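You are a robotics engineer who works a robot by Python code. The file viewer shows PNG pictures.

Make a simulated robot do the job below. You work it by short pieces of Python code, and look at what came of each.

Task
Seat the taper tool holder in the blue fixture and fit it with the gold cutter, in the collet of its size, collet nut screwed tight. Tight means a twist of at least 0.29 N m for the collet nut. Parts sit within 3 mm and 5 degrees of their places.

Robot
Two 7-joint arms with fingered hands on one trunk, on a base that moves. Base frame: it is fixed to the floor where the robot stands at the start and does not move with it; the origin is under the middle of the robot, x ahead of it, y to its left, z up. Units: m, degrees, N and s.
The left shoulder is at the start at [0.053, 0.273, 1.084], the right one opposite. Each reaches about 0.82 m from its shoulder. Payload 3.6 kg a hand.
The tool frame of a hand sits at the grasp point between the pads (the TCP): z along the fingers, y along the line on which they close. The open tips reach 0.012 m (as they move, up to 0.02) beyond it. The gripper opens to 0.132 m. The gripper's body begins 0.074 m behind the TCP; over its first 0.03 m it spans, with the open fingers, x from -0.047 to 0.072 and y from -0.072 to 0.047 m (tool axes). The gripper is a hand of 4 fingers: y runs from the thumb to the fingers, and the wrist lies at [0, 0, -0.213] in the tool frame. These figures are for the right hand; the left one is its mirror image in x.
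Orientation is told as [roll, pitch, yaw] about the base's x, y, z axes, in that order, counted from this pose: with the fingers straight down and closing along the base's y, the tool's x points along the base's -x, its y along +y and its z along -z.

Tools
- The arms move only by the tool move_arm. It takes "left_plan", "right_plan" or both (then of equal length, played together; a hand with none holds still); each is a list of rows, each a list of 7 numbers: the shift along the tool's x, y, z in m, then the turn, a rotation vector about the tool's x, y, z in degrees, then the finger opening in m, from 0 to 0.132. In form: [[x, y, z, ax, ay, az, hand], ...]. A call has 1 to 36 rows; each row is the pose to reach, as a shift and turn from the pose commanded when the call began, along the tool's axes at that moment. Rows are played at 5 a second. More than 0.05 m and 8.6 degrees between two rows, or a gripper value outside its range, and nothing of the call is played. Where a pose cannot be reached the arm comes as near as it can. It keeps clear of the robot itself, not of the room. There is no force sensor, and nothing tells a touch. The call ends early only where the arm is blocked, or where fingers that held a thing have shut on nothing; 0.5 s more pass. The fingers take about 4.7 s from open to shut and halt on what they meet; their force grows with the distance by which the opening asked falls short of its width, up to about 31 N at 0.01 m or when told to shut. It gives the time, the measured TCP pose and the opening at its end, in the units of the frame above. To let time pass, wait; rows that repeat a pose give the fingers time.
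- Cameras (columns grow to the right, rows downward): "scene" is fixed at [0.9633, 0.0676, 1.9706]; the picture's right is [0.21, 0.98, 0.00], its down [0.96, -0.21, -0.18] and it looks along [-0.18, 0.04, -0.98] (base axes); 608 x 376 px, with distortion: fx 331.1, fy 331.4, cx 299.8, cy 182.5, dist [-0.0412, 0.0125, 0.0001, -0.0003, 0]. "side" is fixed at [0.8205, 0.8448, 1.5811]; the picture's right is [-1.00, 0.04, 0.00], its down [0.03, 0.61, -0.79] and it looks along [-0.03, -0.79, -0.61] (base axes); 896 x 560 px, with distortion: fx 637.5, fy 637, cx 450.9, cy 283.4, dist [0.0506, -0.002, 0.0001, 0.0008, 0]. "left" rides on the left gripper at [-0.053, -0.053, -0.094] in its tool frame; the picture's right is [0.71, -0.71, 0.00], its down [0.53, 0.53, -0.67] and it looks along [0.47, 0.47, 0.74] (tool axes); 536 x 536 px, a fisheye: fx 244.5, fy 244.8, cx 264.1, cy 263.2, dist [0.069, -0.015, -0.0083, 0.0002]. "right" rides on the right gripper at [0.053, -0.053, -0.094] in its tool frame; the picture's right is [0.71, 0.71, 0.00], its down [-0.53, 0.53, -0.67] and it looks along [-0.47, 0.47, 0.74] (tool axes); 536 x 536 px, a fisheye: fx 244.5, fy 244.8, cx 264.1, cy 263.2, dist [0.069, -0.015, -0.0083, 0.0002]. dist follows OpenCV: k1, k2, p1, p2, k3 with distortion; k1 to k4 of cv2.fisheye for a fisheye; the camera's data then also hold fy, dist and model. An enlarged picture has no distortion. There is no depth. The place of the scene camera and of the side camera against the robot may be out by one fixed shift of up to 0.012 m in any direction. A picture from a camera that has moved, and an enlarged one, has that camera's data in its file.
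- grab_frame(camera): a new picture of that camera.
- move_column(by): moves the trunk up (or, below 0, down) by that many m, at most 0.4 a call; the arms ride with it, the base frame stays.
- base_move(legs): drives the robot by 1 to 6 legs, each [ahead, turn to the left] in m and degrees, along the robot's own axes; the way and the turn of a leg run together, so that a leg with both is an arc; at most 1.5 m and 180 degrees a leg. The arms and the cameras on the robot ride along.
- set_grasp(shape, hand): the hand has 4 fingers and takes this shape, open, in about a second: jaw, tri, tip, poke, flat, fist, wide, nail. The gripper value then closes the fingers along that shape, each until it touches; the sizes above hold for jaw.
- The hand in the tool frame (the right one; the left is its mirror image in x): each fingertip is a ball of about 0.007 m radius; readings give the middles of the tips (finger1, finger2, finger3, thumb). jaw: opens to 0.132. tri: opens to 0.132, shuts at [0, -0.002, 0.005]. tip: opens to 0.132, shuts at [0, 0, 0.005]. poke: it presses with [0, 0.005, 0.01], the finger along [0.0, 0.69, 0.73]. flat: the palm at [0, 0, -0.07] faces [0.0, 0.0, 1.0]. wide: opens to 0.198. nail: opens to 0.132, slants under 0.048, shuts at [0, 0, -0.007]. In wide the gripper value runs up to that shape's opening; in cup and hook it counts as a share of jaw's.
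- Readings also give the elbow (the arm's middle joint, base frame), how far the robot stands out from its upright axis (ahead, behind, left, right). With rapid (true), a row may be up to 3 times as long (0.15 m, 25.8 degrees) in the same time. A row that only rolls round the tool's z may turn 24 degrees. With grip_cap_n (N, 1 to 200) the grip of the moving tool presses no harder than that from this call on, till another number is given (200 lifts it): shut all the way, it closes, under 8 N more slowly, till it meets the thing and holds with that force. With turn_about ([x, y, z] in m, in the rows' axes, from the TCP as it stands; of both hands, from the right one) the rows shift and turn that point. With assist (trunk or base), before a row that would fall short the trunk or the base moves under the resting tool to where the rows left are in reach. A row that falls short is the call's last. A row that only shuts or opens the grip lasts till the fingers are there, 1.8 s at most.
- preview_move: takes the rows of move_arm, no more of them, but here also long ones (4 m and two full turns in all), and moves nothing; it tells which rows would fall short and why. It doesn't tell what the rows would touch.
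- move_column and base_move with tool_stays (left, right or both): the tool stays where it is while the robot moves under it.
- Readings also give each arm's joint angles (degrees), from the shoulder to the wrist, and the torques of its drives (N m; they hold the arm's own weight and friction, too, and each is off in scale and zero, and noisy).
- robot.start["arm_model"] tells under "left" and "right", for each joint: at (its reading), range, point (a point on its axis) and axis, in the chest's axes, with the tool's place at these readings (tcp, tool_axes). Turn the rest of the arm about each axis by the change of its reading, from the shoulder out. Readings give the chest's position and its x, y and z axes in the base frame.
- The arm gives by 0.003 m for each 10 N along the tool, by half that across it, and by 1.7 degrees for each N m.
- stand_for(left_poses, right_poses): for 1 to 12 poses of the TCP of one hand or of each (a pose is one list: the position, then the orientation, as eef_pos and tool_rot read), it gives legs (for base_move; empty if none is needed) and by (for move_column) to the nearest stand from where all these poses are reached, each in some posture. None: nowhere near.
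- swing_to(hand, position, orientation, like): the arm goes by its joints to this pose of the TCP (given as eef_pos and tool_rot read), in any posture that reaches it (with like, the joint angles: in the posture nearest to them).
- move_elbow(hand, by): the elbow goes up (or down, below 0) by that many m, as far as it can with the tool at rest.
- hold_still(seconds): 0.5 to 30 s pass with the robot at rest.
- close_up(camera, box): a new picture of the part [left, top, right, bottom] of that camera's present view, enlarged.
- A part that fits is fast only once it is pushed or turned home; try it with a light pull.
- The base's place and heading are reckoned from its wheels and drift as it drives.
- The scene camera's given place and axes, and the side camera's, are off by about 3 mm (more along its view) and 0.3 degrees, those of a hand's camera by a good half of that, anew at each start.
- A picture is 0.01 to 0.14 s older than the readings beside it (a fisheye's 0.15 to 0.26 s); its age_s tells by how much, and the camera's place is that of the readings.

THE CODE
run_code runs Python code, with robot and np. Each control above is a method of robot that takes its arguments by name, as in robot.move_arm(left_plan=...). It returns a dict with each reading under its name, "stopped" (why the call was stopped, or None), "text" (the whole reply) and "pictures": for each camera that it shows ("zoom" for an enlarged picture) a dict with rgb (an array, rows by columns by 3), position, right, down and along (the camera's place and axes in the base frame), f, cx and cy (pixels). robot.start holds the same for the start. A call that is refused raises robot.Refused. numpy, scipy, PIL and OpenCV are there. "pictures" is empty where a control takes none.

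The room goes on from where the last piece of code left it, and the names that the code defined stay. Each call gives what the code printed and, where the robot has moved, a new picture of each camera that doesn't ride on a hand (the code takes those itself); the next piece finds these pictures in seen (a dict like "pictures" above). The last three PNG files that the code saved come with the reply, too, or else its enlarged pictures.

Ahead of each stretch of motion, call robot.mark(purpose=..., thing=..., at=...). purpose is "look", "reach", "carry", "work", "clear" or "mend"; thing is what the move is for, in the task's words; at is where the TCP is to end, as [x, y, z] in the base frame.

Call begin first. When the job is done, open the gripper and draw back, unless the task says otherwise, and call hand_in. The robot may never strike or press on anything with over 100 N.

Request:
begin()

```text
The code runs in /workdir/runs/start0.
time: 0.0
left_eef_pos: [0.5138, 0.2608, 1.1974]
left_tool_rot: [0.0, 0.1, 0.0]
left_width: 0.1318
left_shape: jaw
left_fingertips: [[-0.0728, 0.0001, 0.0058], [-0.0006, 0.0737, 0.0047], [0.0729, -0.0003, 0.0057], [-0.0011, -0.0727, 0.0051]]
left_joint angles: [129.3, 51.6, -90.9, 51.5, -60.2, 115.2, -59.7]
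left_joint torques: [13.34, 1.4, 3.67, -1.8, 0.02, 0.01, -0.08]
left_elbow: [0.281, 0.3693, 1.2826]
right_eef_pos: [0.4022, -0.1182, 1.172]
right_tool_rot: [0.0, 0.1, 0.0]
right_width: 0.132
right_shape: jaw
right_fingertips: [[0.0721, -0.0006, 0.0047], [0.0001, 0.0723, 0.0049], [-0.0724, 0.0002, 0.005], [-0.0005, -0.0727, 0.0047]]
right_joint angles: [120.2, 47.1, -61.3, 83.5, 120.7, -115.2, -16.2]
right_joint torques: [13.13, 2.47, 3.5, -2.33, -0.07, -0.02, 0.02]
right_elbow: [0.3061, -0.3545, 1.2489]
trunk travel left (down, up): [-0.331, 0.345]
robot x, y, heading: [-0.004, 0.0012, 0.1]
stands out: [0.595, 0.25, 0.439, 0.426]
chest position: [0.0171, 0.0006, 1.0539]
chest axes: [[0.9972, 0.0, -0.0752], [0.0, 1.0, 0.0], [0.0752, 0.0, 0.9972]]
at 0 s; pictures: scene, side
```

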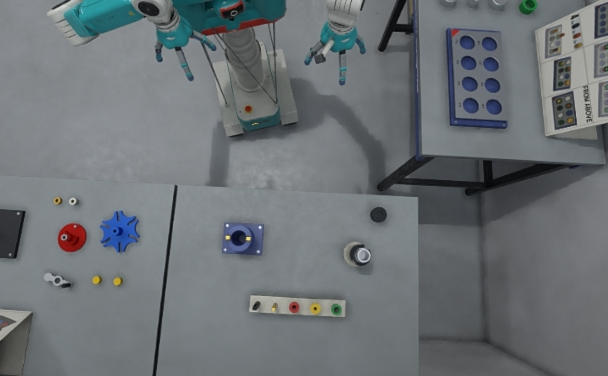

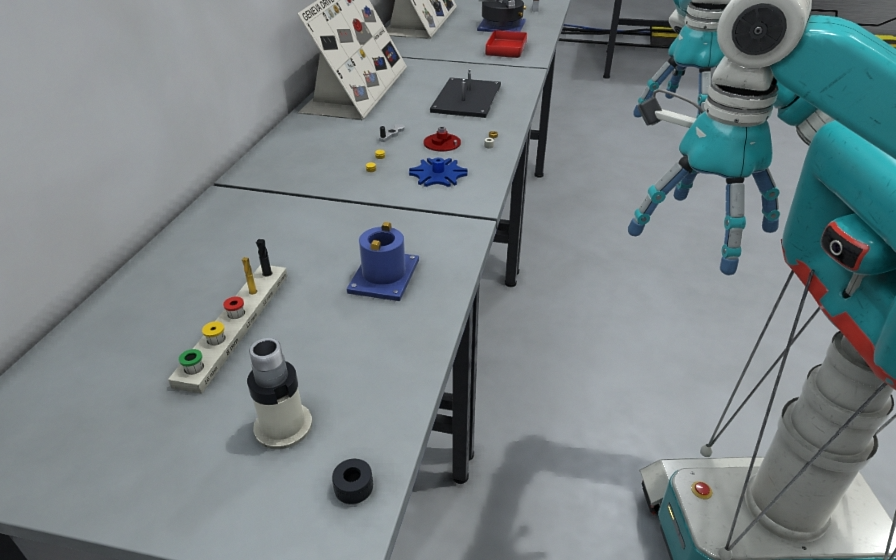

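```python
import json
from PIL import Image
print(robot.start.keys())
for k,v in robot.start.items():
    if k not in ('pictures',): print(k, v)
for c,p in robot.start['pictures'].items():
    print(c,{k:v for k,v in p.items() if k!='rgb'})
z=robot.close_up(camera='side',box=[150,225,310,400])
print({k:v for k,v in z['pictures']['zoom'].items() if k!='rgb'}, z['pictures']['zoom']['rgb'].shape)
z2=robot.close_up(camera='side',box=[220,325,400,515])
z3=robot.close_up(camera='side',box=[330,205,440,315])
```

```text
dict_keys(['stopped', 'text', 'time', 'left_eef_pos', 'left_tool_rot', 'left_width', 'left_shape', 'left_fingertips', 'left_joint angles', 'left_joint torques', 'left_elbow', 'right_eef_pos', 'right_tool_rot', 'right_width', 'right_shape', 'right_fingertips', 'right_joint angles', 'right_joint torques', 'right_elbow', 'trunk travel left (down, up)', 'robot x, y, heading', 'stands out', 'chest position', 'chest axes', 'pictures', 'arm_model'])
stopped None
text time: 0.0
left_eef_pos: [0.5138, 0.2608, 1.1974]
left_tool_rot: [0.0, 0.1, 0.0]
left_width: 0.1318
left_shape: jaw
left_fingertips: [[-0.0728, 0.0001, 0.0058], [-0.0006, 0.0737, 0.0047], [0.0729, -0.0003, 0.0057], [-0.0011, -0.0727, 0.0051]]
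left_joint angles: [129.3, 51.6, -90.9, 51.5, -60.2, 115.2, -59.7]
left_joint torques: [13.34, 1.4, 3.67, -1.8, 0.02, 0.01, -0.08]
left_elbow: [0.281, 0.3693, 1.2826]
right_eef_pos: [0.4022, -0.1182, 1.172]
right_tool_rot: [0.0, 0.1, 0.0]
right_width: 0.132
right_shape: jaw
right_fingertips: [[0.0721, -0.0006, 0.0047], [0.0001, 0.0723, 0.0049], [-0.0724, 0.0002, 0.005], [-0.0005, -0.0727, 0.0047]]
right_joint angles: [120.2, 47.1, -61.3, 83.5, 120.7, -115.2, -16.2]
right_joint torques: [13.13, 2.47, 3.5, -2.33, -0.07, -0.02, 0.02]
right_elbow: [0.3061, -0.3545, 1.2489]
trunk travel left (down, up): [-0.331, 0.345]
robot x, y, heading: [-0.004, 0.0012, 0.1]
stands out: [0.595, 0.25, 0.439, 0.426]
chest position: [0.0171, 0.0006, 1.0539]
chest axes: [[0.9972, 0.0, -0.0752], [0.0, 1.0, 0.0], [0.0752, 0.0, 0.9972]]
time 0.0
left_eef_pos [0.5138, 0.2608, 1.1974]
left_tool_rot [0.0, 0.1, 0.0]
left_width 0.1318
left_shape jaw
left_fingertips [[-0.0728, 0.0001, 0.0058], [-0.0006, 0.0737, 0.0047], [0.0729, -0.0003, 0.0057], [-0.0011, -0.0727, 0.0051]]
left_joint angles [129.3, 51.6, -90.9, 51.5, -60.2, 115.2, -59.7]
left_joint torques [13.34, 1.4, 3.67, -1.8, 0.02, 0.01, -0.08]
left_elbow [0.281, 0.3693, 1.2826]
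right_eef_pos [0.4022, -0.1182, 1.172]
right_tool_rot [0.0, 0.1, 0.0]
right_width 0.132
right_shape jaw
right_fingertips [[0.0721, -0.0006, 0.0047], [0.0001, 0.0723, 0.0049], [-0.0724, 0.0002, 0.005], [-0.0005, -0.0727, 0.0047]]
right_joint angles [120.2, 47.1, -61.3, 83.5, 120.7, -115.2, -16.2]
right_joint torques [13.13, 2.47, 3.5, -2.33, -0.07, -0.02, 0.02]
right_elbow [0.3061, -0.3545, 1.2489]
trunk travel left (down, up) [-0.331, 0.345]
robot x, y, heading [-0.004, 0.0012, 0.1]
stands out [0.595, 0.25, 0.439, 0.426]
chest position [0.0171, 0.0006, 1.0539]
chest axes [[0.9972, 0.0, -0.0752], [0.0, 1.0, 0.0], [0.0752, 0.0, 0.9972]]
arm_model {'left': {'at': [129.3, 51.61, -90.89, 51.48, -60.21, 115.23, -59.72], 'range': [[-66.0, 170.0], [-23.0, 147.0], [-147.0, 147.0], [2.0, 144.0], [-164.0, 164.0], [-115.0, 115.0], [-172.0, 172.0]], 'point': [[0.0188, 0.2146, 0.0014], [0.0344, 0.2729, 0.0328], [0.094, 0.309, 0.0952], [0.2464, 0.3673, 0.2434], [0.3216, 0.3502, 0.3016], [0.4679, 0.2608, 0.3963], [0.472, 0.2608, 0.3415]], 'axis': [[0.0003, -0.9553, -0.2955], [-0.6341, -0.2287, 0.7387], [-0.6377, -0.3857, -0.6668], [0.6273, 0.2425, -0.7401], [-0.747, 0.4563, -0.4836], [0.5029, 0.8635, 0.038], [-0.075, -0.0002, 0.9972]], 'slides': [False, False, False, False, False, False, False], 'tcp': [0.4839, 0.2608, 0.184], 'tool_axes': [[-0.9972, 0.0001, -0.075], [0.0001, 1.0, 0.0002], [0.075, 0.0002, -0.9972]]}, 'right': {'at': [120.21, 47.08, -61.29, 83.47, 120.67, -115.22, -16.2], 'range': [[-66.0, 170.0], [-23.0, 147.0], [-147.0, 147.0], [2.0, 144.0], [-164.0, 164.0], [-115.0, 115.0], [-172.0, 172.0]], 'point': [[0.0188, -0.2146, 0.0014], [0.0362, -0.2737, 0.0303], [0.1062, -0.3062, 0.0832], [0.2737, -0.3554, 0.2177], [0.3152, -0.2884, 0.2737], [0.3583, -0.1183, 0.3606], [0.3624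, -0.1183, 0.3058]], 'axis': [[-0.0003, -0.9553, 0.2955], [0.504, -0.2554, -0.8251], [0.7486, -0.3473, 0.5648], [-0.649, -0.2095, 0.7314], [0.2198, 0.8687, 0.4439], [0.9575, -0.2792, 0.0723], [0.0753, 0.0, -0.9972]], 'slides': [False, False, False, False, False, False, False], 'tcp': [0.3743, -0.1183, 0.1483], 'tool_axes': [[-0.9972, 0.0003, -0.0753], [0.0003, 1.0, 0.0], [0.0753, 0.0, -0.9972]]}}
scene {'position': array([0.9633, 0.0676, 1.9706]), 'right': array([0.2139, 0.9769, 0.    ]), 'down': array([ 0.9605, -0.2103, -0.1824]), 'along': array([-0.1781,  0.039 , -0.9832]), 'f': 331.1, 'cx': 299.8, 'cy': 182.5, 'fy': 331.4, 'dist': array([-0.0412,  0.0125,  0.0001, -0.0003,  0.    ]), 'model': 'radial', 'age_s': 0.11}
right {'position': array([ 0.348 , -0.1728,  1.2635]), 'right': array([-0.7067,  0.7075,  0.0011]), 'down': array([0.5263, 0.5247, 0.6691]), 'along': array([ 0.4729,  0.4734, -0.7432]), 'f': 244.5, 'cx': 264.1, 'cy': 263.2, 'fy': 244.8, 'dist': array([ 0.069 , -0.015 , -0.0083,  0.0002]), 'model': 'fisheye', 'age_s': 0.225}
left {'position': array([0.567 , 0.2082, 1.2935]), 'right': array([-0.7075, -0.7067,  0.0011]), 'down': array([-0.5245,  0.5261,  0.6695]), 'along': array([-0.4737,  0.4731, -0.7429]), 'f': 244.5, 'cx': 264.1, 'cy': 263.2, 'fy': 244.8, 'dist': array([ 0.069 , -0.015 , -0.0083,  0.0002]), 'model': 'fisheye', 'age_s': 0.18}
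side {'position': array([0.8205, 0.8448, 1.5811]), 'right': array([-0.9991,  0.043 ,  0.    ]), 'down': array([ 0.0263,  0.6114, -0.7909]), 'along': array([-0.034 , -0.7901, -0.612 ]), 'f': 637.5, 'cx': 450.9, 'cy': 283.4, 'fy': 637.0, 'dist': array([ 0.0506, -0.002 ,  0.0001,  0.0008,  0.    ]), 'model': 'radial', 'age_s': 0.138}
{'position': array([0.8205, 0.8448, 1.5811]), 'right': array([-0.9991,  0.043 ,  0.    ]), 'down': array([ 0.0263,  0.6114, -0.7909]), 'along': array([-0.034 , -0.7901, -0.612 ]), 'f': 2056.4, 'cx': 1154.8, 'cy': 188.1, 'age_s': 0.138} (563, 896, 3)
at 0 s; pictures: 002_zoom.png, 003_zoom.png, 004_zoom.png
```

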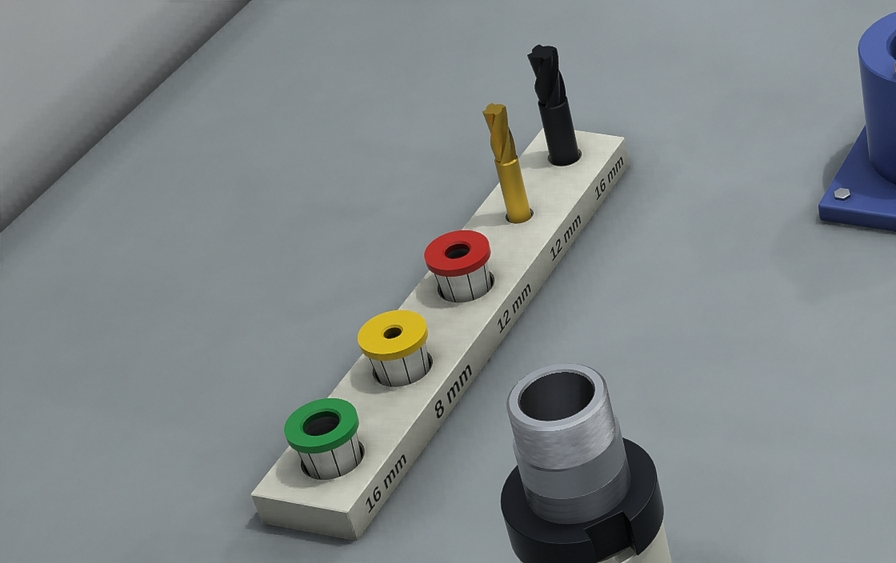

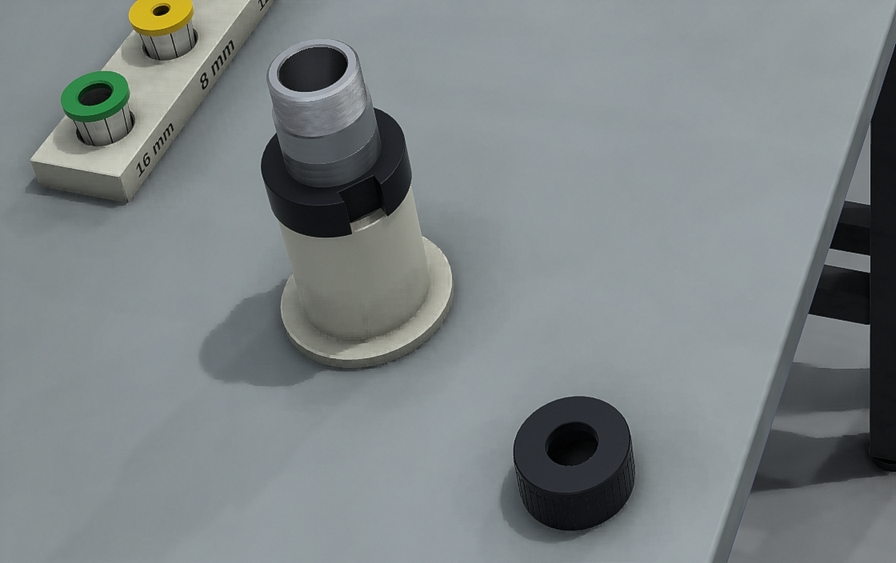

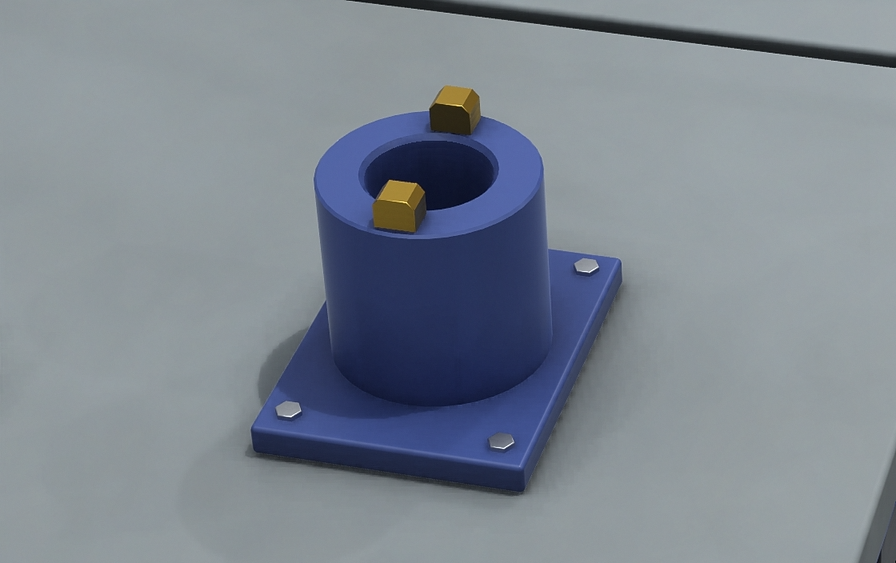

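```python
Z={}
def zoom(name,cam,box):
    r=robot.close_up(camera=cam,box=box)
    p=r['pictures']['zoom']; Z[name]=p
    Image.fromarray(p['rgb']).save(name+'.png')
    print(name,p['rgb'].shape,p['f'],p['cx'],p['cy'])
    return p
Z['s_rack']=z['pictures']['zoom'];Z['s_hn']=z2['pictures']['zoom'];Z['s_fix']=z3['pictures']['zoom']
zoom('t_fix','scene',[205,210,285,266])
zoom('t_hn','scene',[325,198,415,276])
zoom('t_rack','scene',[243,280,353,335])
```

```text
t_fix (378, 608, 3) 2217.4 672.7 -184.0
t_hn (378, 608, 3) 1589.4 -35.3 -74.4
t_rack (378, 608, 3) 1812.6 313.7 -499.6
at 0 s; pictures: t_fix.png, t_hn.png, t_rack.png
```

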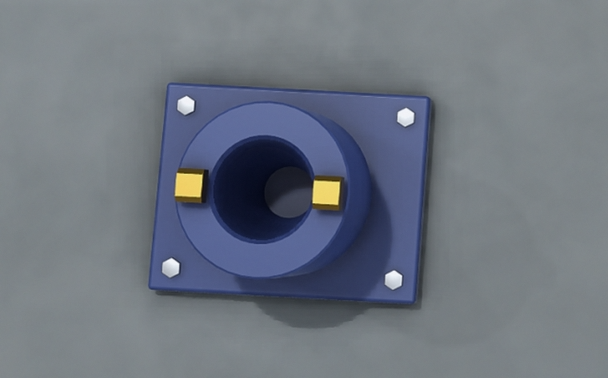

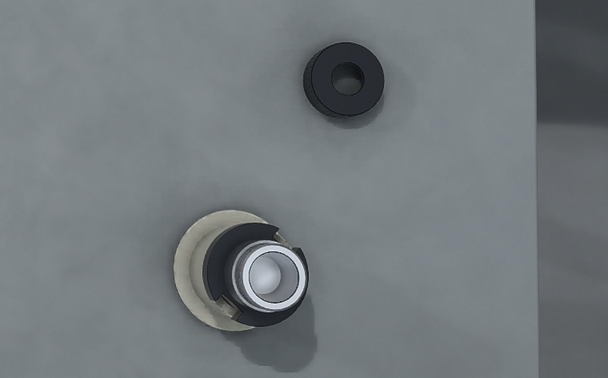

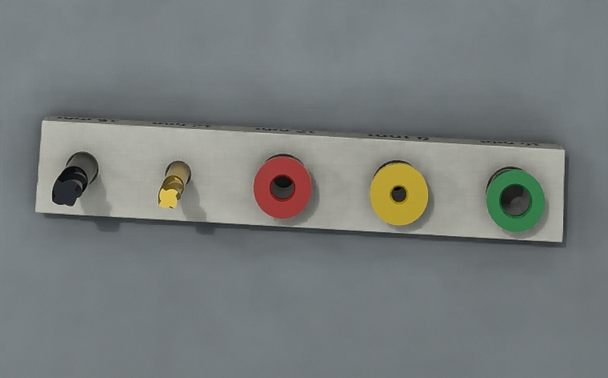

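```python
import cv2
from scipy.spatial.transform import Rotation as Rot
from scipy.optimize import least_squares
np.set_printoptions(precision=4,suppress=True,linewidth=150)
def axes(p):
    M=np.array([p['right'],p['down'],p['along']]).T
    U,_,Vt=np.linalg.svd(M); return U@Vt
def ray(p,u,v):
    K=np.array([[p['f'],0,p['cx']],[0,p.get('fy',p['f']),p['cy']],[0,0,1]])
    pt=np.array([[[u,v]]],float)
    if p.get('model')=='fisheye':
        n=cv2.fisheye.undistortPoints(pt,K,np.array(p['dist'],float))[0,0]
    elif p.get('model')=='radial':
        n=cv2.undistortPoints(pt,K,np.array(p['dist'],float))[0,0]
    else:
        n=np.array([(u-p['cx'])/p['f'],(v-p['cy'])/p['f']])
    d=axes(p)@np.array([n[0],n[1],1]); return np.array(p['position']),d/np.linalg.norm(d)
def proj(p,X):
    X=np.atleast_2d(X).astype(float)
    c=(X-np.array(p['position']))@axes(p)
    fy=p.get('fy',p['f'])
    if p.get('model')=='fisheye':
        r=np.hypot(c[:,0],c[:,1]); th=np.arctan2(r,c[:,2]); k=p['dist']
        td=th*(1+k[0]*th**2+k[1]*th**4+k[2]*th**6+k[3]*th**8)
        return np.c_[p['cx']+p['f']*td*c[:,0]/r,p['cy']+fy*td*c[:,1]/r]
    x=c[:,0]/c[:,2];y=c[:,1]/c[:,2]
    if p.get('model')=='radial':
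        k1,k2,p1,p2,k3=p['dist'];r2=x*x+y*y;s=1+k1*r2+k2*r2**2+k3*r2**3
        x,y=x*s+2*p1*x*y+p2*(r2+2*x*x),y*s+p1*(r2+2*y*y)+2*p2*x*y
    return np.c_[p['cx']+p['f']*x,p['cy']+fy*y]
def tri(*obs):
    A=np.zeros((3,3));b=np.zeros(3);R=[]
    for p,u,v in obs:
        o,d=ray(p,u,v);M=np.eye(3)-np.outer(d,d);A+=M;b+=M@o;R.append((o,M))
    X=np.linalg.solve(A,b)
    return X,[round(float(np.linalg.norm(M@(X-o))),4) for o,M in R]
def onz(p,u,v,z):
    o,d=ray(p,u,v);return o+d*(z-o[2])/d[2]
print('fix top',tri((Z['t_fix'],262,189),(Z['s_fix'],429,173)))
print('key near side',tri((Z['t_fix'],326,193),(Z['s_fix'],399,190)))
print('key far',tri((Z['t_fix'],189,185),(Z['s_fix'],455,96)))
print('bolt',tri((Z['t_fix'],405,117),(Z['s_fix'],501,440)))
print('bolt',tri((Z['t_fix'],393,280),(Z['s_fix'],289,409)))
print('bolt',tri((Z['t_fix'],186,105),(Z['s_fix'],586,265)))
print('holder top',tri((Z['t_hn'],274.5,277),(Z['s_hn'],313,69)))
print('nut top',tri((Z['t_hn'],347.5,79),(Z['s_hn'],572,444)))
print('red',tri((Z['t_rack'],282.5,187),(Z['s_rack'],457,249)))
print('yellow',tri((Z['t_rack'],399,193),(Z['s_rack'],392.5,331)))
print('green',tri((Z['t_rack'],516,200),(Z['s_rack'],321,422)))
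print('gold',tri((Z['t_rack'],168,198),(Z['s_rack'],495,109)))
print('rack corner',tri((Z['t_rack'],564,150),(Z['s_rack'],351,513)),tri((Z['t_rack'],562,241),(Z['s_rack'],252,495)),tri((Z['t_rack'],42,121),(Z['s_rack'],624,138)))
```

```text
fix top (array([ 0.9052, -0.1119,  0.9451]), [0.0012, 0.0012])
key near side (array([ 0.9136, -0.0818,  0.9584]), [0.0016, 0.0016])
key far (array([ 0.8968, -0.1416,  0.9578]), [0.0016, 0.0016])
bolt (array([ 0.8821, -0.0494,  0.8744]), [0.0012, 0.0012])
bolt (array([ 0.9575, -0.0702,  0.8745]), [0.0014, 0.0014])
bolt (array([ 0.8532, -0.1533,  0.8746]), [0.0013, 0.0013])
holder top (array([1.0335, 0.2383, 1.0144]), [0.0008, 0.0008])
nut top (array([0.926 , 0.3424, 0.8874]), [0.0006, 0.0006])
red (array([1.1464, 0.0092, 0.9061]), [0.001, 0.001])
yellow (array([1.1636, 0.0721, 0.9061]), [0.0008, 0.0008])
green (array([1.1812, 0.1349, 0.9059]), [0.0008, 0.0008])
gold (array([ 1.1304, -0.0491,  0.9528]), [0.0014, 0.0014])
rack corner (array([1.1651, 0.1696, 0.8805]), [0.0016, 0.0016]) (array([1.2132, 0.1568, 0.8813]), [0.001, 0.001]) (array([ 1.0857, -0.1197,  0.8805]), [0.0013, 0.0013])
at 0 s; pictures: none, as the robot has not moved
```

```python
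zoom('s_hold','side',[235,330,325,450])
zoom('t_hold','scene',[338,236,380,272])
zoom('s_nut','side',[318,450,388,512])
```

```text
s_hold (563, 896, 3) 3005.4 1249.7 -218.8
t_hold (378, 608, 3) 3435.0 -312.8 -555.1
s_nut (563, 896, 3) 5849.8 1342.0 -1522.1
at 0 s; pictures: s_hold.png, t_hold.png, s_nut.png
```

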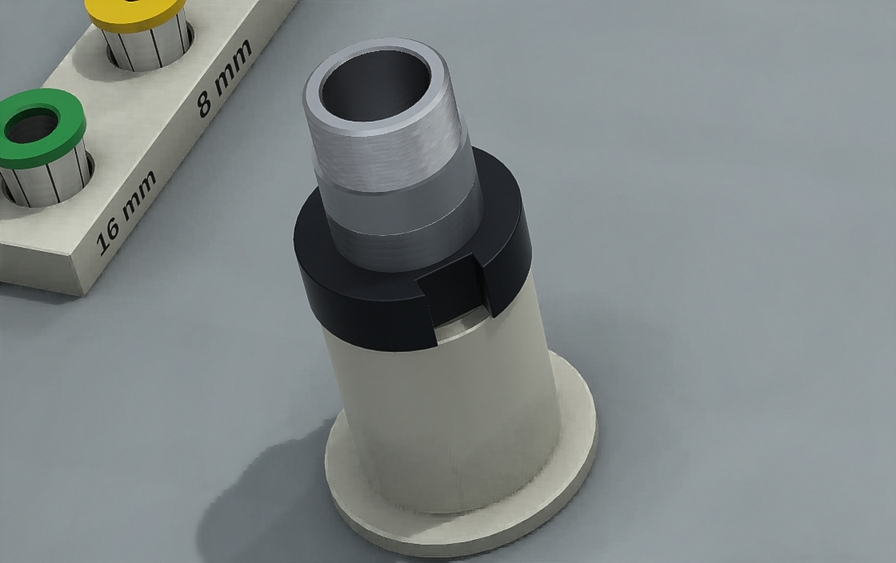

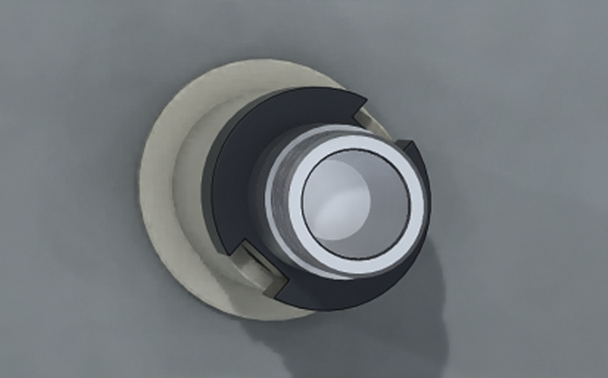

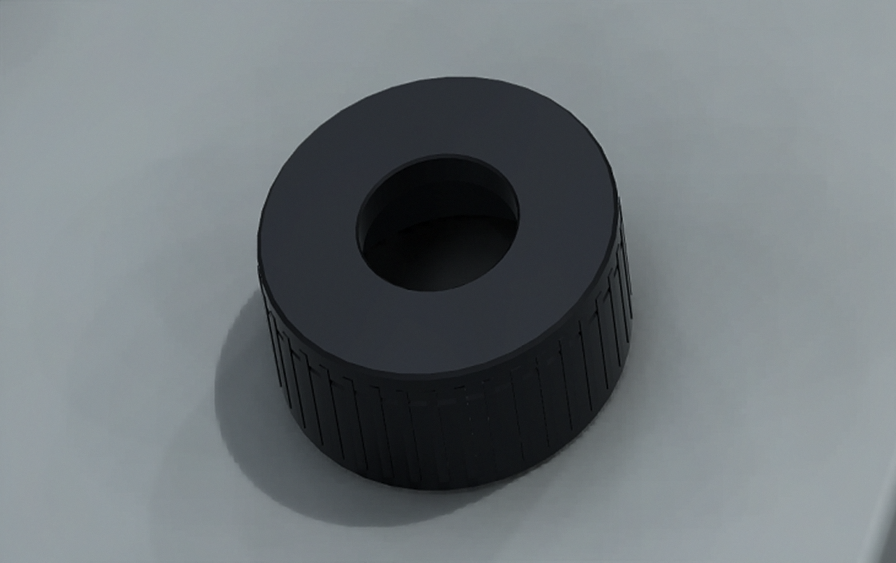

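```python
zoom('s_rg','side',[205,250,285,325])
zoom('t_rg','scene',[262,293,306,321])
zoom('t_nut','scene',[362,200,396,228])
```

```text
s_rg (563, 896, 3) 4797.6 1989.5 250.8
t_rg (378, 608, 3) 4388.6 514.1 -1469.9
t_nut (378, 608, 3) 4441.6 -762.2 -235.1
at 0 s; pictures: s_rg.png, t_rg.png, t_nut.png
```

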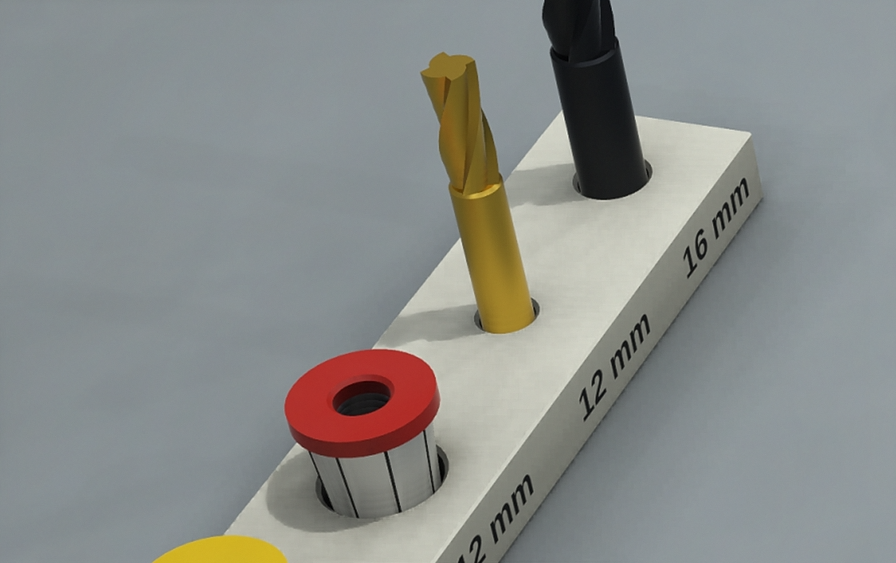

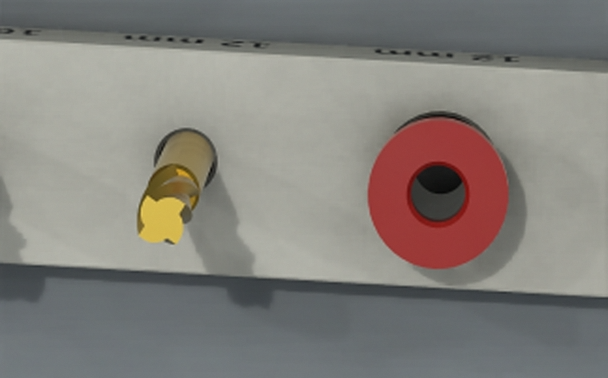

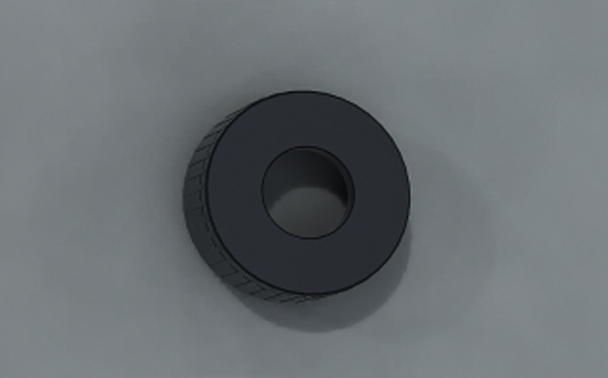

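```python
def circ(c,r,n=90,a0=0,a1=360):
    a=np.radians(np.linspace(a0,a1,n));return np.c_[c[0]+r*np.cos(a),c[1]+r*np.sin(a),np.full(n,c[2])]
def fitcirc(p,pts,z=None,xy=None,r=None,init=None):
    # fit horizontal circle through image points
    def res(q):
        i=0
        if xy is None: c=q[:2];i=2
        else: c=xy
        if z is None: zz=q[i];i+=1
        else: zz=z
        rr=q[i] if r is None else r
        return [np.linalg.norm(onz(p,u,v,zz)[:2]-c)-rr for u,v in pts]
    s=least_squares(res,init);return s.x,np.abs(s.fun).max()
H,_=tri((Z['t_hold'],356.5,204),(Z['s_hold'],376.5,85));print('holder top',H,_)
N,_=tri((Z['t_nut'],308,192.5),(Z['s_nut'],438,222.5));print('nut top',N,_)
C,_=tri((Z['t_rg'],438,193),(Z['s_rg'],362,396));print('collet top',C,_)
G,_=tri((Z['t_rg'],162,220),(Z['s_rg'],448,67));print('gold top',G,_)
G0,_=tri((Z['t_rg'],185.5,159),(Z['s_rg'],507,314));print('gold hole',G0,_)
a,_=tri((Z['t_hold'],368,100),(Z['s_hold'],484,268));print('notch',a,_)
b,_=tri((Z['t_hold'],412,140),(Z['s_hold'],426,295));print('notch',b,_)
zf=(a[2]+b[2])/2
P=[onz(Z['t_hold'],u,v,zf) for u,v in [(368,100),(412,140),(229,257),(274,298)]]
d=(P[0]+P[1]-P[2]-P[3])/2;print('notch angle',np.degrees(np.arctan2(d[1],d[0])),np.linalg.norm(d),np.linalg.norm(P[0]-P[1]),np.linalg.norm(P[2]-P[3]),np.mean(P,0),onz(Z['t_hold'],356.5,204,H[2]))
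k=[onz(Z['t_fix'],u,v,0.958) for u,v in [(326,193),(189,185)]];d=k[0]-k[1];print('key angle',np.degrees(np.arctan2(d[1],d[0])))
k=[onz(Z['t_fix'],u,v,0.8745) for u,v in [(405,117),(186,105),(393,280),(170.5,267.5)]];d=k[0]-k[1]+k[2]-k[3];print('bolt angle',np.degrees(np.arctan2(d[1],d[0])),np.mean(k,0))
hs=onz(Z['s_hold'],376.5,85,H[2])[:2]
print('bore',fitcirc(Z['s_hold'],[(322,93),(431,76),(380,49),(372,121)],z=H[2],xy=hs,init=[.015]))
print('thread bottom',fitcirc(Z['s_hold'],[(320,168),(385,191),(460,135)],xy=hs,init=[.99,.02]))
print('band',fitcirc(Z['s_hold'],[(328,216),(390,235),(475,190)],xy=hs,init=[.98,.02]))
print('body bottom',fitcirc(Z['s_hold'],[(338,250),(400,271),(482,220)],xy=hs,init=[.96,.02]))
print('flange top',fitcirc(Z['s_hold'],[(294,240),(380,301),(520,195)],xy=hs,init=[.96,.03]))
print('flange bottom',fitcirc(Z['s_hold'],[(320,322),(395,351),(531,262)],xy=hs,init=[.94,.03]))
print('stand bottom',fitcirc(Z['s_hold'],[(375,490),(450,514),(560,440)],xy=hs,init=[.87,.03]))
print('stand foot',fitcirc(Z['s_hold'],[(326,460),(450,545),(596,420)],xy=hs,init=[.87,.04]))
ns=onz(Z['s_nut'],438,222.5,N[2])[:2]
print('nut top r',fitcirc(Z['s_nut'],[(259,240),(615,205),(455,77),(420,373)],z=N[2],xy=ns,init=[.025]),fitcirc(Z['s_nut'],[(357,230),(520,212),(445,154),(430,291)],z=N[2],xy=ns,init=[.025]))
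print('nut bottom',fitcirc(Z['s_nut'],[(310,435),(440,490),(610,395)],xy=ns,init=[.86,.025]))
cs=onz(Z['s_rg'],362,396,C[2])[:2]
print('collet r',fitcirc(Z['s_rg'],[(285,408),(439,385),(378,349),(345,443)],z=C[2],xy=cs,init=[.017]),fitcirc(Z['s_rg'],[(295,440),(350,458),(436,415)],xy=cs,init=[.9,.017]))
gs=onz(Z['s_rg'],448,67,G[2])[:2]
print('shank top',fitcirc(Z['s_rg'],[(451,193),(475,198),(502,183)],xy=gs,r=.006,init=[.92]))
sc=robot.start['pictures']['scene']
print('table edge',onz(sc,177,185,0.86),onz(sc,417,197,0.86))
zoom('s_lh','side',[615,150,800,290])
zoom('t_lh','scene',[295,25,385,95])
zoom('t_rh','scene',[140,25,230,95])
```

```text
holder top [1.0333 0.2382 1.0145] [0.0008, 0.0008]
nut top [0.9259 0.3425 0.8878] [0.0005, 0.0005]
collet top [1.1466 0.009  0.905 ] [0.0011, 0.0011]
gold top [ 1.1307 -0.049   0.9527] [0.0012, 0.0012]
gold hole [ 1.1306 -0.0489  0.8817] [0.001, 0.001]
notch [1.0094 0.258  0.9624] [0.0009, 0.0009]
notch [1.0233 0.2676 0.9626] [0.0006, 0.0006]
notch angle 124.62093510685793 0.06039063702299596 0.01666813274728238 0.016925882633263462 [1.0343 0.2382 0.9625] [1.0341 0.2384 1.0145]
key angle 74.36002681948425
bolt angle 74.52367438832461 [ 0.9067 -0.1116  0.8745]
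bore (array([0.0144]), np.float64(0.00028331949334109256))
thread bottom (array([0.9933, 0.0194]), np.float64(0.0004482358496601217))
band (array([0.9791, 0.0223]), np.float64(0.00045195409600724823))
body bottom (array([0.9638, 0.0213]), np.float64(4.288105890055266e-05))
flange top (array([0.9628, 0.0313]), np.float64(0.0002862621523718849))
flange bottom (array([0.9426, 0.0314]), np.float64(0.00021323428012387513))
stand bottom (array([0.8699, 0.0301]), np.float64(9.759954700619411e-05))
stand foot (array([0.8681, 0.04  ]), np.float64(0.00023392751159544145))
nut top r (array([0.0245]), np.float64(0.0003127161373298118)) (array([0.0113]), np.float64(0.00013257722227958887))
nut bottom (array([0.8606, 0.0245]), np.float64(0.0001767110041902796))
collet r (array([0.0164]), np.float64(0.00024678216641731837)) (array([0.9009, 0.0163]), np.float64(0.00023354670775316624))
shank top (array([0.9201]), np.float64(0.00014165038852855232))
table edge [ 0.6806 -0.301   0.86  ] [0.8963 0.4905 0.86  ]
s_lh (563, 896, 3) 2576.7 -576.2 536.5
t_lh (378, 608, 3) 1748.2 89.0 840.4
t_rh (378, 608, 3) 1733.7 912.6 837.5
at 0 s; pictures: s_lh.png, t_lh.png, t_rh.png
```

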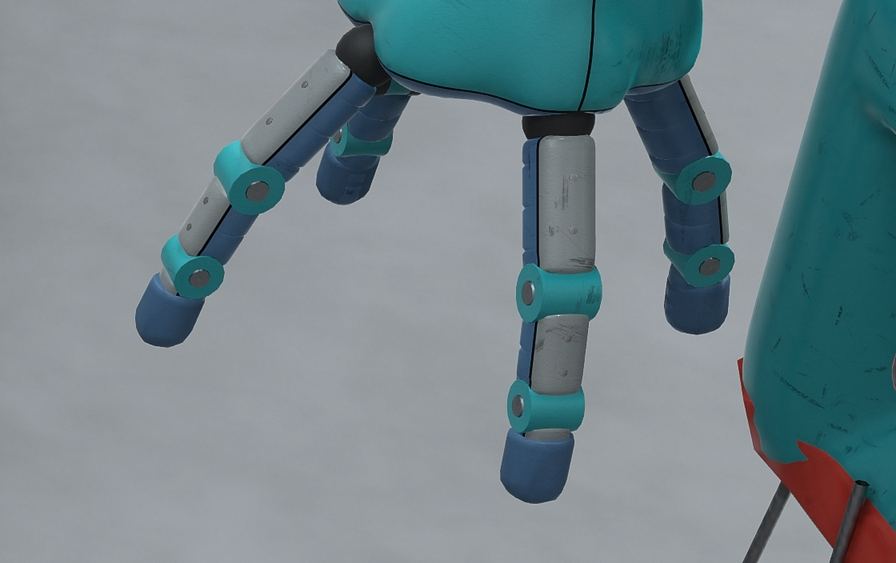

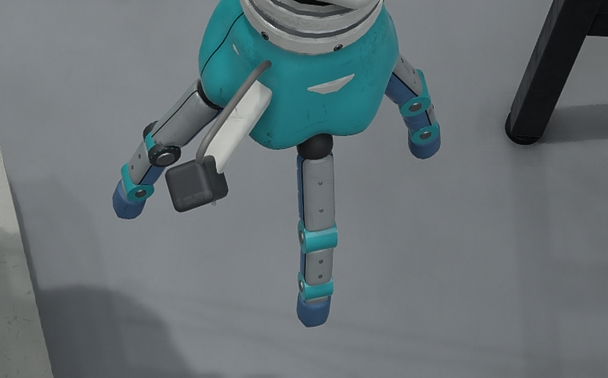

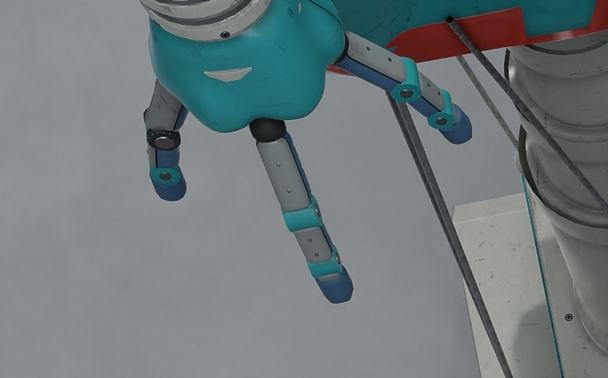

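```python
R0=np.diag([-1.,1,-1])
def Rm(rpy): return Rot.from_euler('xyz',rpy,degrees=True).as_matrix()@R0
def tips(st,h):
    R=Rm(st[h+'_tool_rot']);return np.array(st[h+'_eef_pos'])+np.array(st[h+'_fingertips'])@R.T
def overlay(p,name,pts=(),balls=(),curves=(),scale=1,gamma=1):
    im=(255*(p['rgb']/255.)**gamma).astype(np.uint8)
    im=cv2.resize(im,None,fx=scale,fy=scale,interpolation=cv2.INTER_CUBIC).copy()
    f=lambda uv:(np.asarray(uv)+.5)*scale-.5
    for X in pts:
        u=f(proj(p,X)[0]);cv2.drawMarker(im,(int(round(u[0])),int(round(u[1]))),(255,0,0),cv2.MARKER_CROSS,9,1)
    for X,r in balls:
        d=X-p['position'];d/=np.linalg.norm(d);e=np.cross(d,[0.3,.5,.2]);e/=np.linalg.norm(e);g=np.cross(d,e)
        a=np.linspace(0,2*np.pi,40);curves=list(curves)+[X+r*(np.outer(np.cos(a),e)+np.outer(np.sin(a),g))]
    for cc in curves:
        for u in f(proj(p,cc)):
            if abs(u).max()<5000: cv2.circle(im,(int(round(u[0]*16)),int(round(u[1]*16))),12,(255,40,255),-1,cv2.LINE_AA,4)
    Image.fromarray(im).save(name+'.png')
st=robot.start
overlay(Z['s_lh'],'o1',pts=tips(st,'left'),balls=[(t,.007) for t in tips(st,'left')])
overlay(Z['t_lh'],'o2',pts=tips(st,'left'),balls=[(t,.007) for t in tips(st,'left')],scale=1.5)
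overlay(Z['t_rh'],'o3',pts=tips(st,'right'),balls=[(t,.007) for t in tips(st,'right')],scale=1.5)
print(tips(st,'left'))
print(tri((Z['s_lh'],163,320),(Z['t_lh'],313,312)),tri((Z['s_lh'],535,471),(Z['t_lh'],424,145)),tri((Z['s_lh'],343,180),(Z['t_lh'],127,205)))
```

```text
[[0.5866 0.2609 1.1915]
 [0.5144 0.3345 1.1927]
 [0.4409 0.2605 1.1918]
 [0.5149 0.1881 1.1923]]
(array([0.5932, 0.2582, 1.1947]), [0.0012, 0.0012]) (array([0.5189, 0.3321, 1.1948]), [0.0018, 0.0018]) (array([0.5188, 0.1837, 1.1938]), [0.0016, 0.0016])
at 0 s; pictures: o1.png, o2.png, o3.png
```

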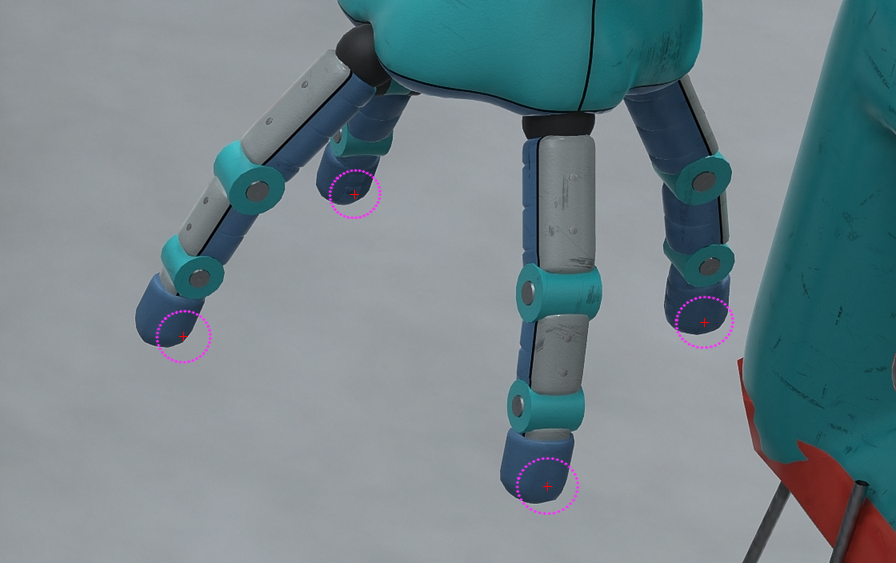

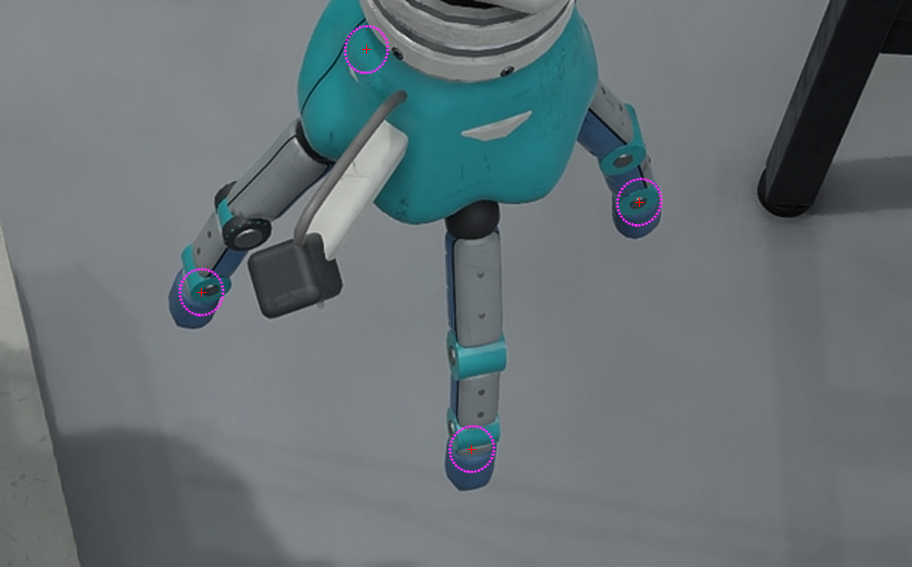

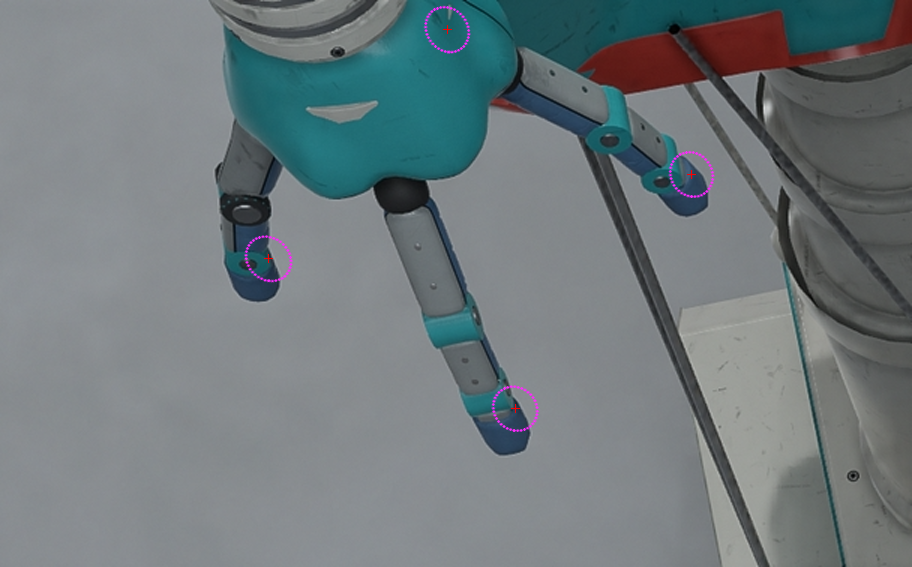

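```python
sd=robot.start['pictures']['side']
uu=np.array([np.cos(np.radians(-15.5)),np.sin(np.radians(-15.5)),0]);vv=np.array([-uu[1],uu[0],0])
for n,(u,v) in dict(legA=(512,284),legB=(460,481),legC=(540,175)).items():
    X=onz(sd,u,v,0);print(n,X,X@uu,X@vv)
print('estop',tri((sd,702,489),(sc,248,109)))
for u,v,zz in [(226,136,.1),(298,122,.1),(241,128,.3),(281,121,.3),(214,64,.1)]: print(onz(sc,u,v,zz))
print(onz(sd,640,470,.1),onz(sd,660,460,.15))
zoom('s_legs','side',[400,150,896,560])
zoom('t_base','scene',[130,0,430,200])
po=lambda p:[*map(float,p),0,0,0]
L=[po([1.033,.238,.99]),po([1.033,.238,1.09]),po([.905,-.112,1.12]),po([.905,-.112,.99]),po([1.147,.009,.9]),po([1.131,-.049,.93]),po([.926,.342,.88])]
print(robot.stand_for(left_poses=L)['text'])
print(robot.stand_for(right_poses=L)['text'])
```

```text
legA [ 0.4859 -1.182   0.    ] 0.7841017004073726 -1.0091411861884851
legB [ 0.7466 -0.2648  0.    ] 0.7902304812483784 -0.055613515676368325
legC [ 0.2324 -2.0938  0.    ] 0.7834847514426717 -1.9555078159713613
estop (array([ 0.1779, -0.0566,  0.2348]), [0.002, 0.002])
[ 0.2579 -0.2249  0.1   ]
[0.2644 0.2097 0.1   ]
[ 0.3069 -0.108   0.3   ]
[0.3143 0.1073 0.3   ]
[-0.2193 -0.2183  0.1   ]
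[ 0.2575 -0.2112  0.1   ] [ 0.2143 -0.2051  0.15  ]
s_legs (563, 896, 3) 881.4 275.5 184.0
t_base (378, 608, 3) 613.8 341.6 344.7
legs: [[0.525, 0.0], [0.0, -30.0]]
by: 0.0
legs: [[0.0, 26.6], [0.6708, 0.0], [0.0, -26.6]]
by: 0.0
at 0 s; pictures: scene, side, s_legs.png, t_base.png
```

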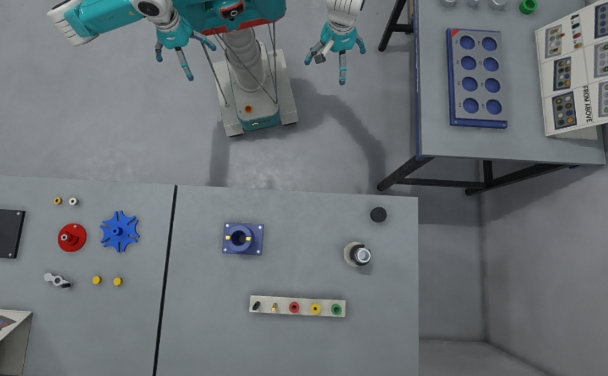

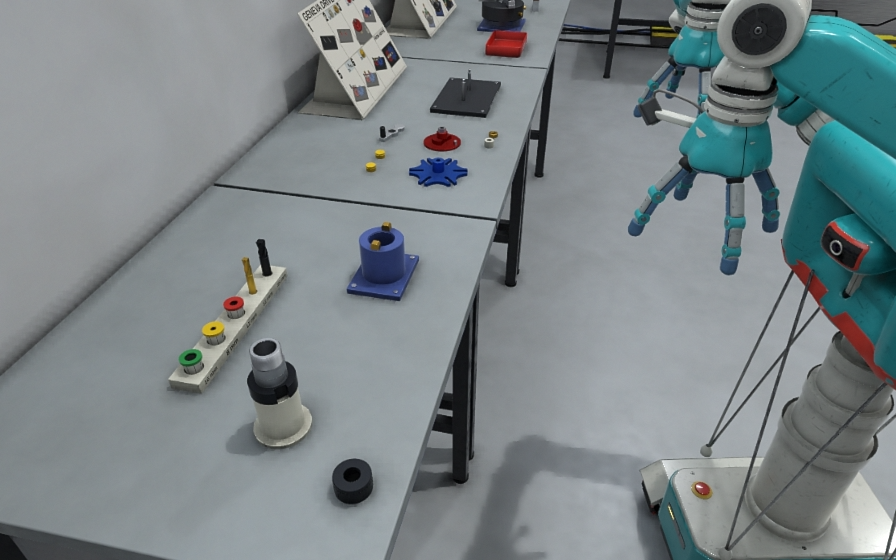

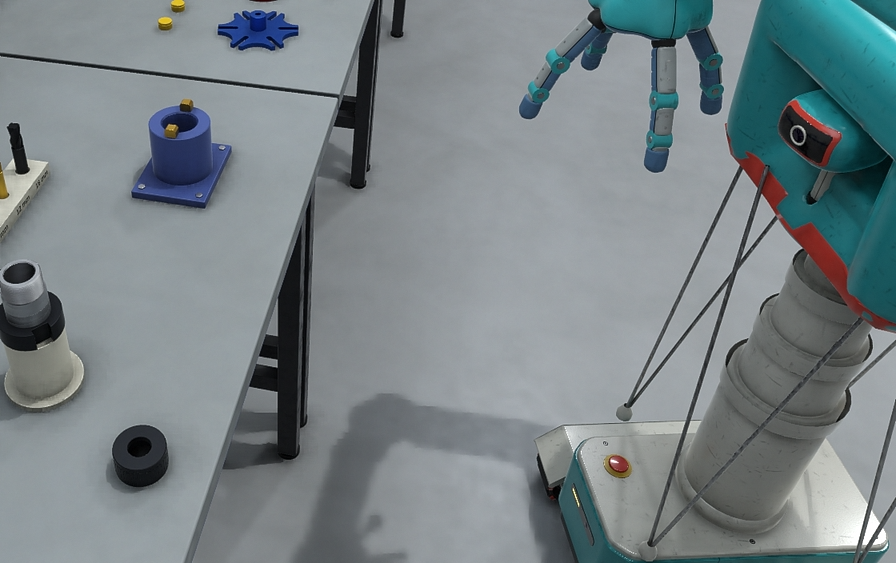

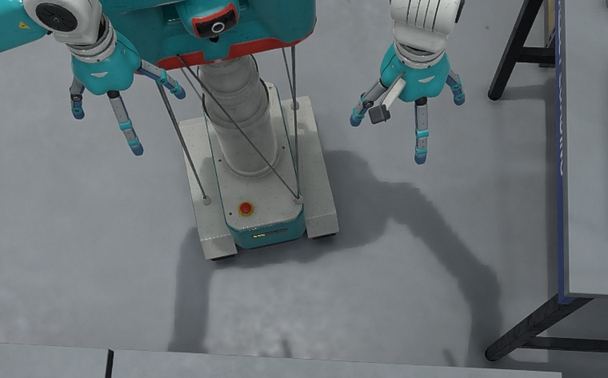

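```python
robot.mark(purpose='reach',thing='taper tool holder',at=[1.03,0.24,0.99])
st=robot.move_column(by=0.29,tool_stays='both')
print(st['text'])
```

```text
time: 4.8
left_eef_pos: [0.5148, 0.2607, 1.1979]
left_tool_rot: [0.0, 0.1, 0.0]
left_width: 0.1318
left_shape: jaw
left_fingertips: [[-0.0728, 0.0001, 0.0058], [-0.0006, 0.0737, 0.0047], [0.0729, -0.0003, 0.0057], [-0.0011, -0.0727, 0.0051]]
left_joint angles: [101.5, 58.3, -98.5, 86.9, -69.0, 77.5, -46.3]
left_joint torques: [14.34, 2.88, 5.99, -1.55, 0.04, 0.13, -0.05]
left_elbow: [0.2886, 0.4358, 1.4655]
right_eef_pos: [0.4025, -0.1172, 1.1695]
right_tool_rot: [0.0, 0.1, 0.0]
right_width: 0.132
right_shape: jaw
right_fingertips: [[0.0721, -0.0006, 0.0047], [0.0001, 0.0723, 0.0049], [-0.0724, 0.0002, 0.005], [-0.0005, -0.0727, 0.0047]]
right_joint angles: [89.0, 46.2, -76.1, 109.3, 96.5, -86.0, -9.2]
right_joint torques: [14.99, 2.85, 4.74, -1.17, 0.04, -0.1, 0.01]
right_elbow: [0.328, -0.3968, 1.4037]
trunk travel left (down, up): [-0.621, 0.055]
robot x, y, heading: [-0.004, 0.0012, 0.1]
stands out: [0.595, 0.25, 0.515, 0.457]
chest position: [0.0011, 0.001, 1.3431]
chest axes: [[1.0, 0.0, -0.0018], [0.0, 1.0, 0.0], [0.0018, 0.0, 1.0]]
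at 5 s; pictures: scene, side
```

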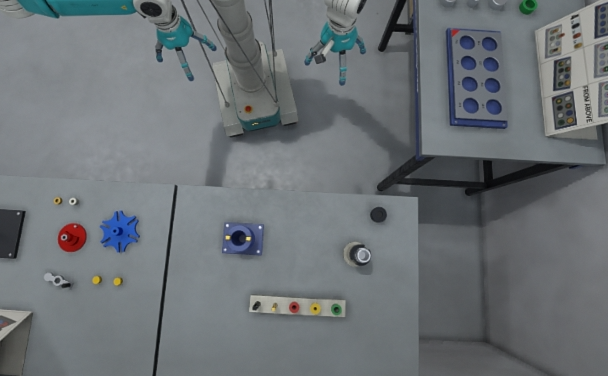

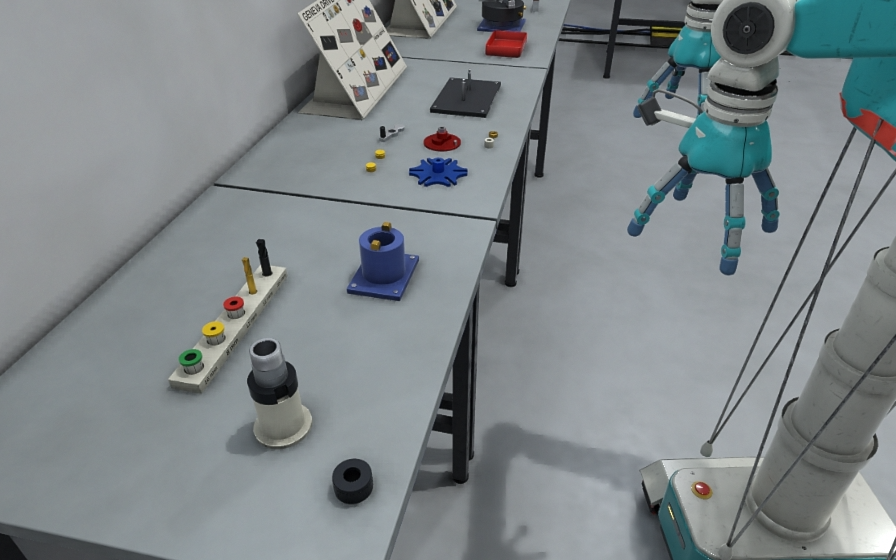

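```python
st=robot.base_move(legs=[[0.385,0],[0.14,-30]])
print(st['text'])
def grab(name,cam='left',save=True):
    r=robot.grab_frame(camera=cam);p=r['pictures'][cam];Z[name]=p
    if save: Image.fromarray(p['rgb']).save(name+'.png')
    return p
grab('L0');grab('R0','right')
```

```text
time: 9.4
left_eef_pos: [1.1067, -0.045, 1.1998]
left_tool_rot: [0.0, 0.0, -30.2]
left_width: 0.1318
left_shape: jaw
left_fingertips: [[-0.0728, 0.0001, 0.0058], [-0.0006, 0.0737, 0.0047], [0.0729, -0.0003, 0.0057], [-0.0011, -0.0727, 0.0051]]
left_joint angles: [101.6, 58.4, -98.4, 87.1, -69.0, 77.6, -46.1]
left_joint torques: [14.52, 2.27, 5.44, -2.44, 0.07, 0.0, -0.09]
left_elbow: [1.0014, 0.2149, 1.4663]
right_eef_pos: [0.8199, -0.3177, 1.1718]
right_tool_rot: [0.0, 0.1, -30.0]
right_width: 0.132
right_shape: jaw
right_fingertips: [[0.0721, -0.0006, 0.0047], [0.0001, 0.0723, 0.0049], [-0.0724, 0.0002, 0.005], [-0.0005, -0.0727, 0.0047]]
right_joint angles: [89.1, 46.5, -75.9, 109.6, 96.6, -86.1, -9.1]
right_joint torques: [14.4, 3.34, 4.86, -1.26, -0.03, -0.04, 0.01]
right_elbow: [0.6163, -0.5224, 1.4002]
trunk travel left (down, up): [-0.619, 0.056]
robot x, y, heading: [0.5345, -0.0149, -30.2]
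stands out: [0.593, 0.26, 0.515, 0.458]
chest position: [0.5327, -0.0142, 1.3419]
chest axes: [[0.8652, -0.5013, -0.0008], [0.5013, 0.8652, 0.0001], [0.0006, -0.0004, 1.0]]
at 9 s; pictures: scene, side, L0.png, R0.png
```

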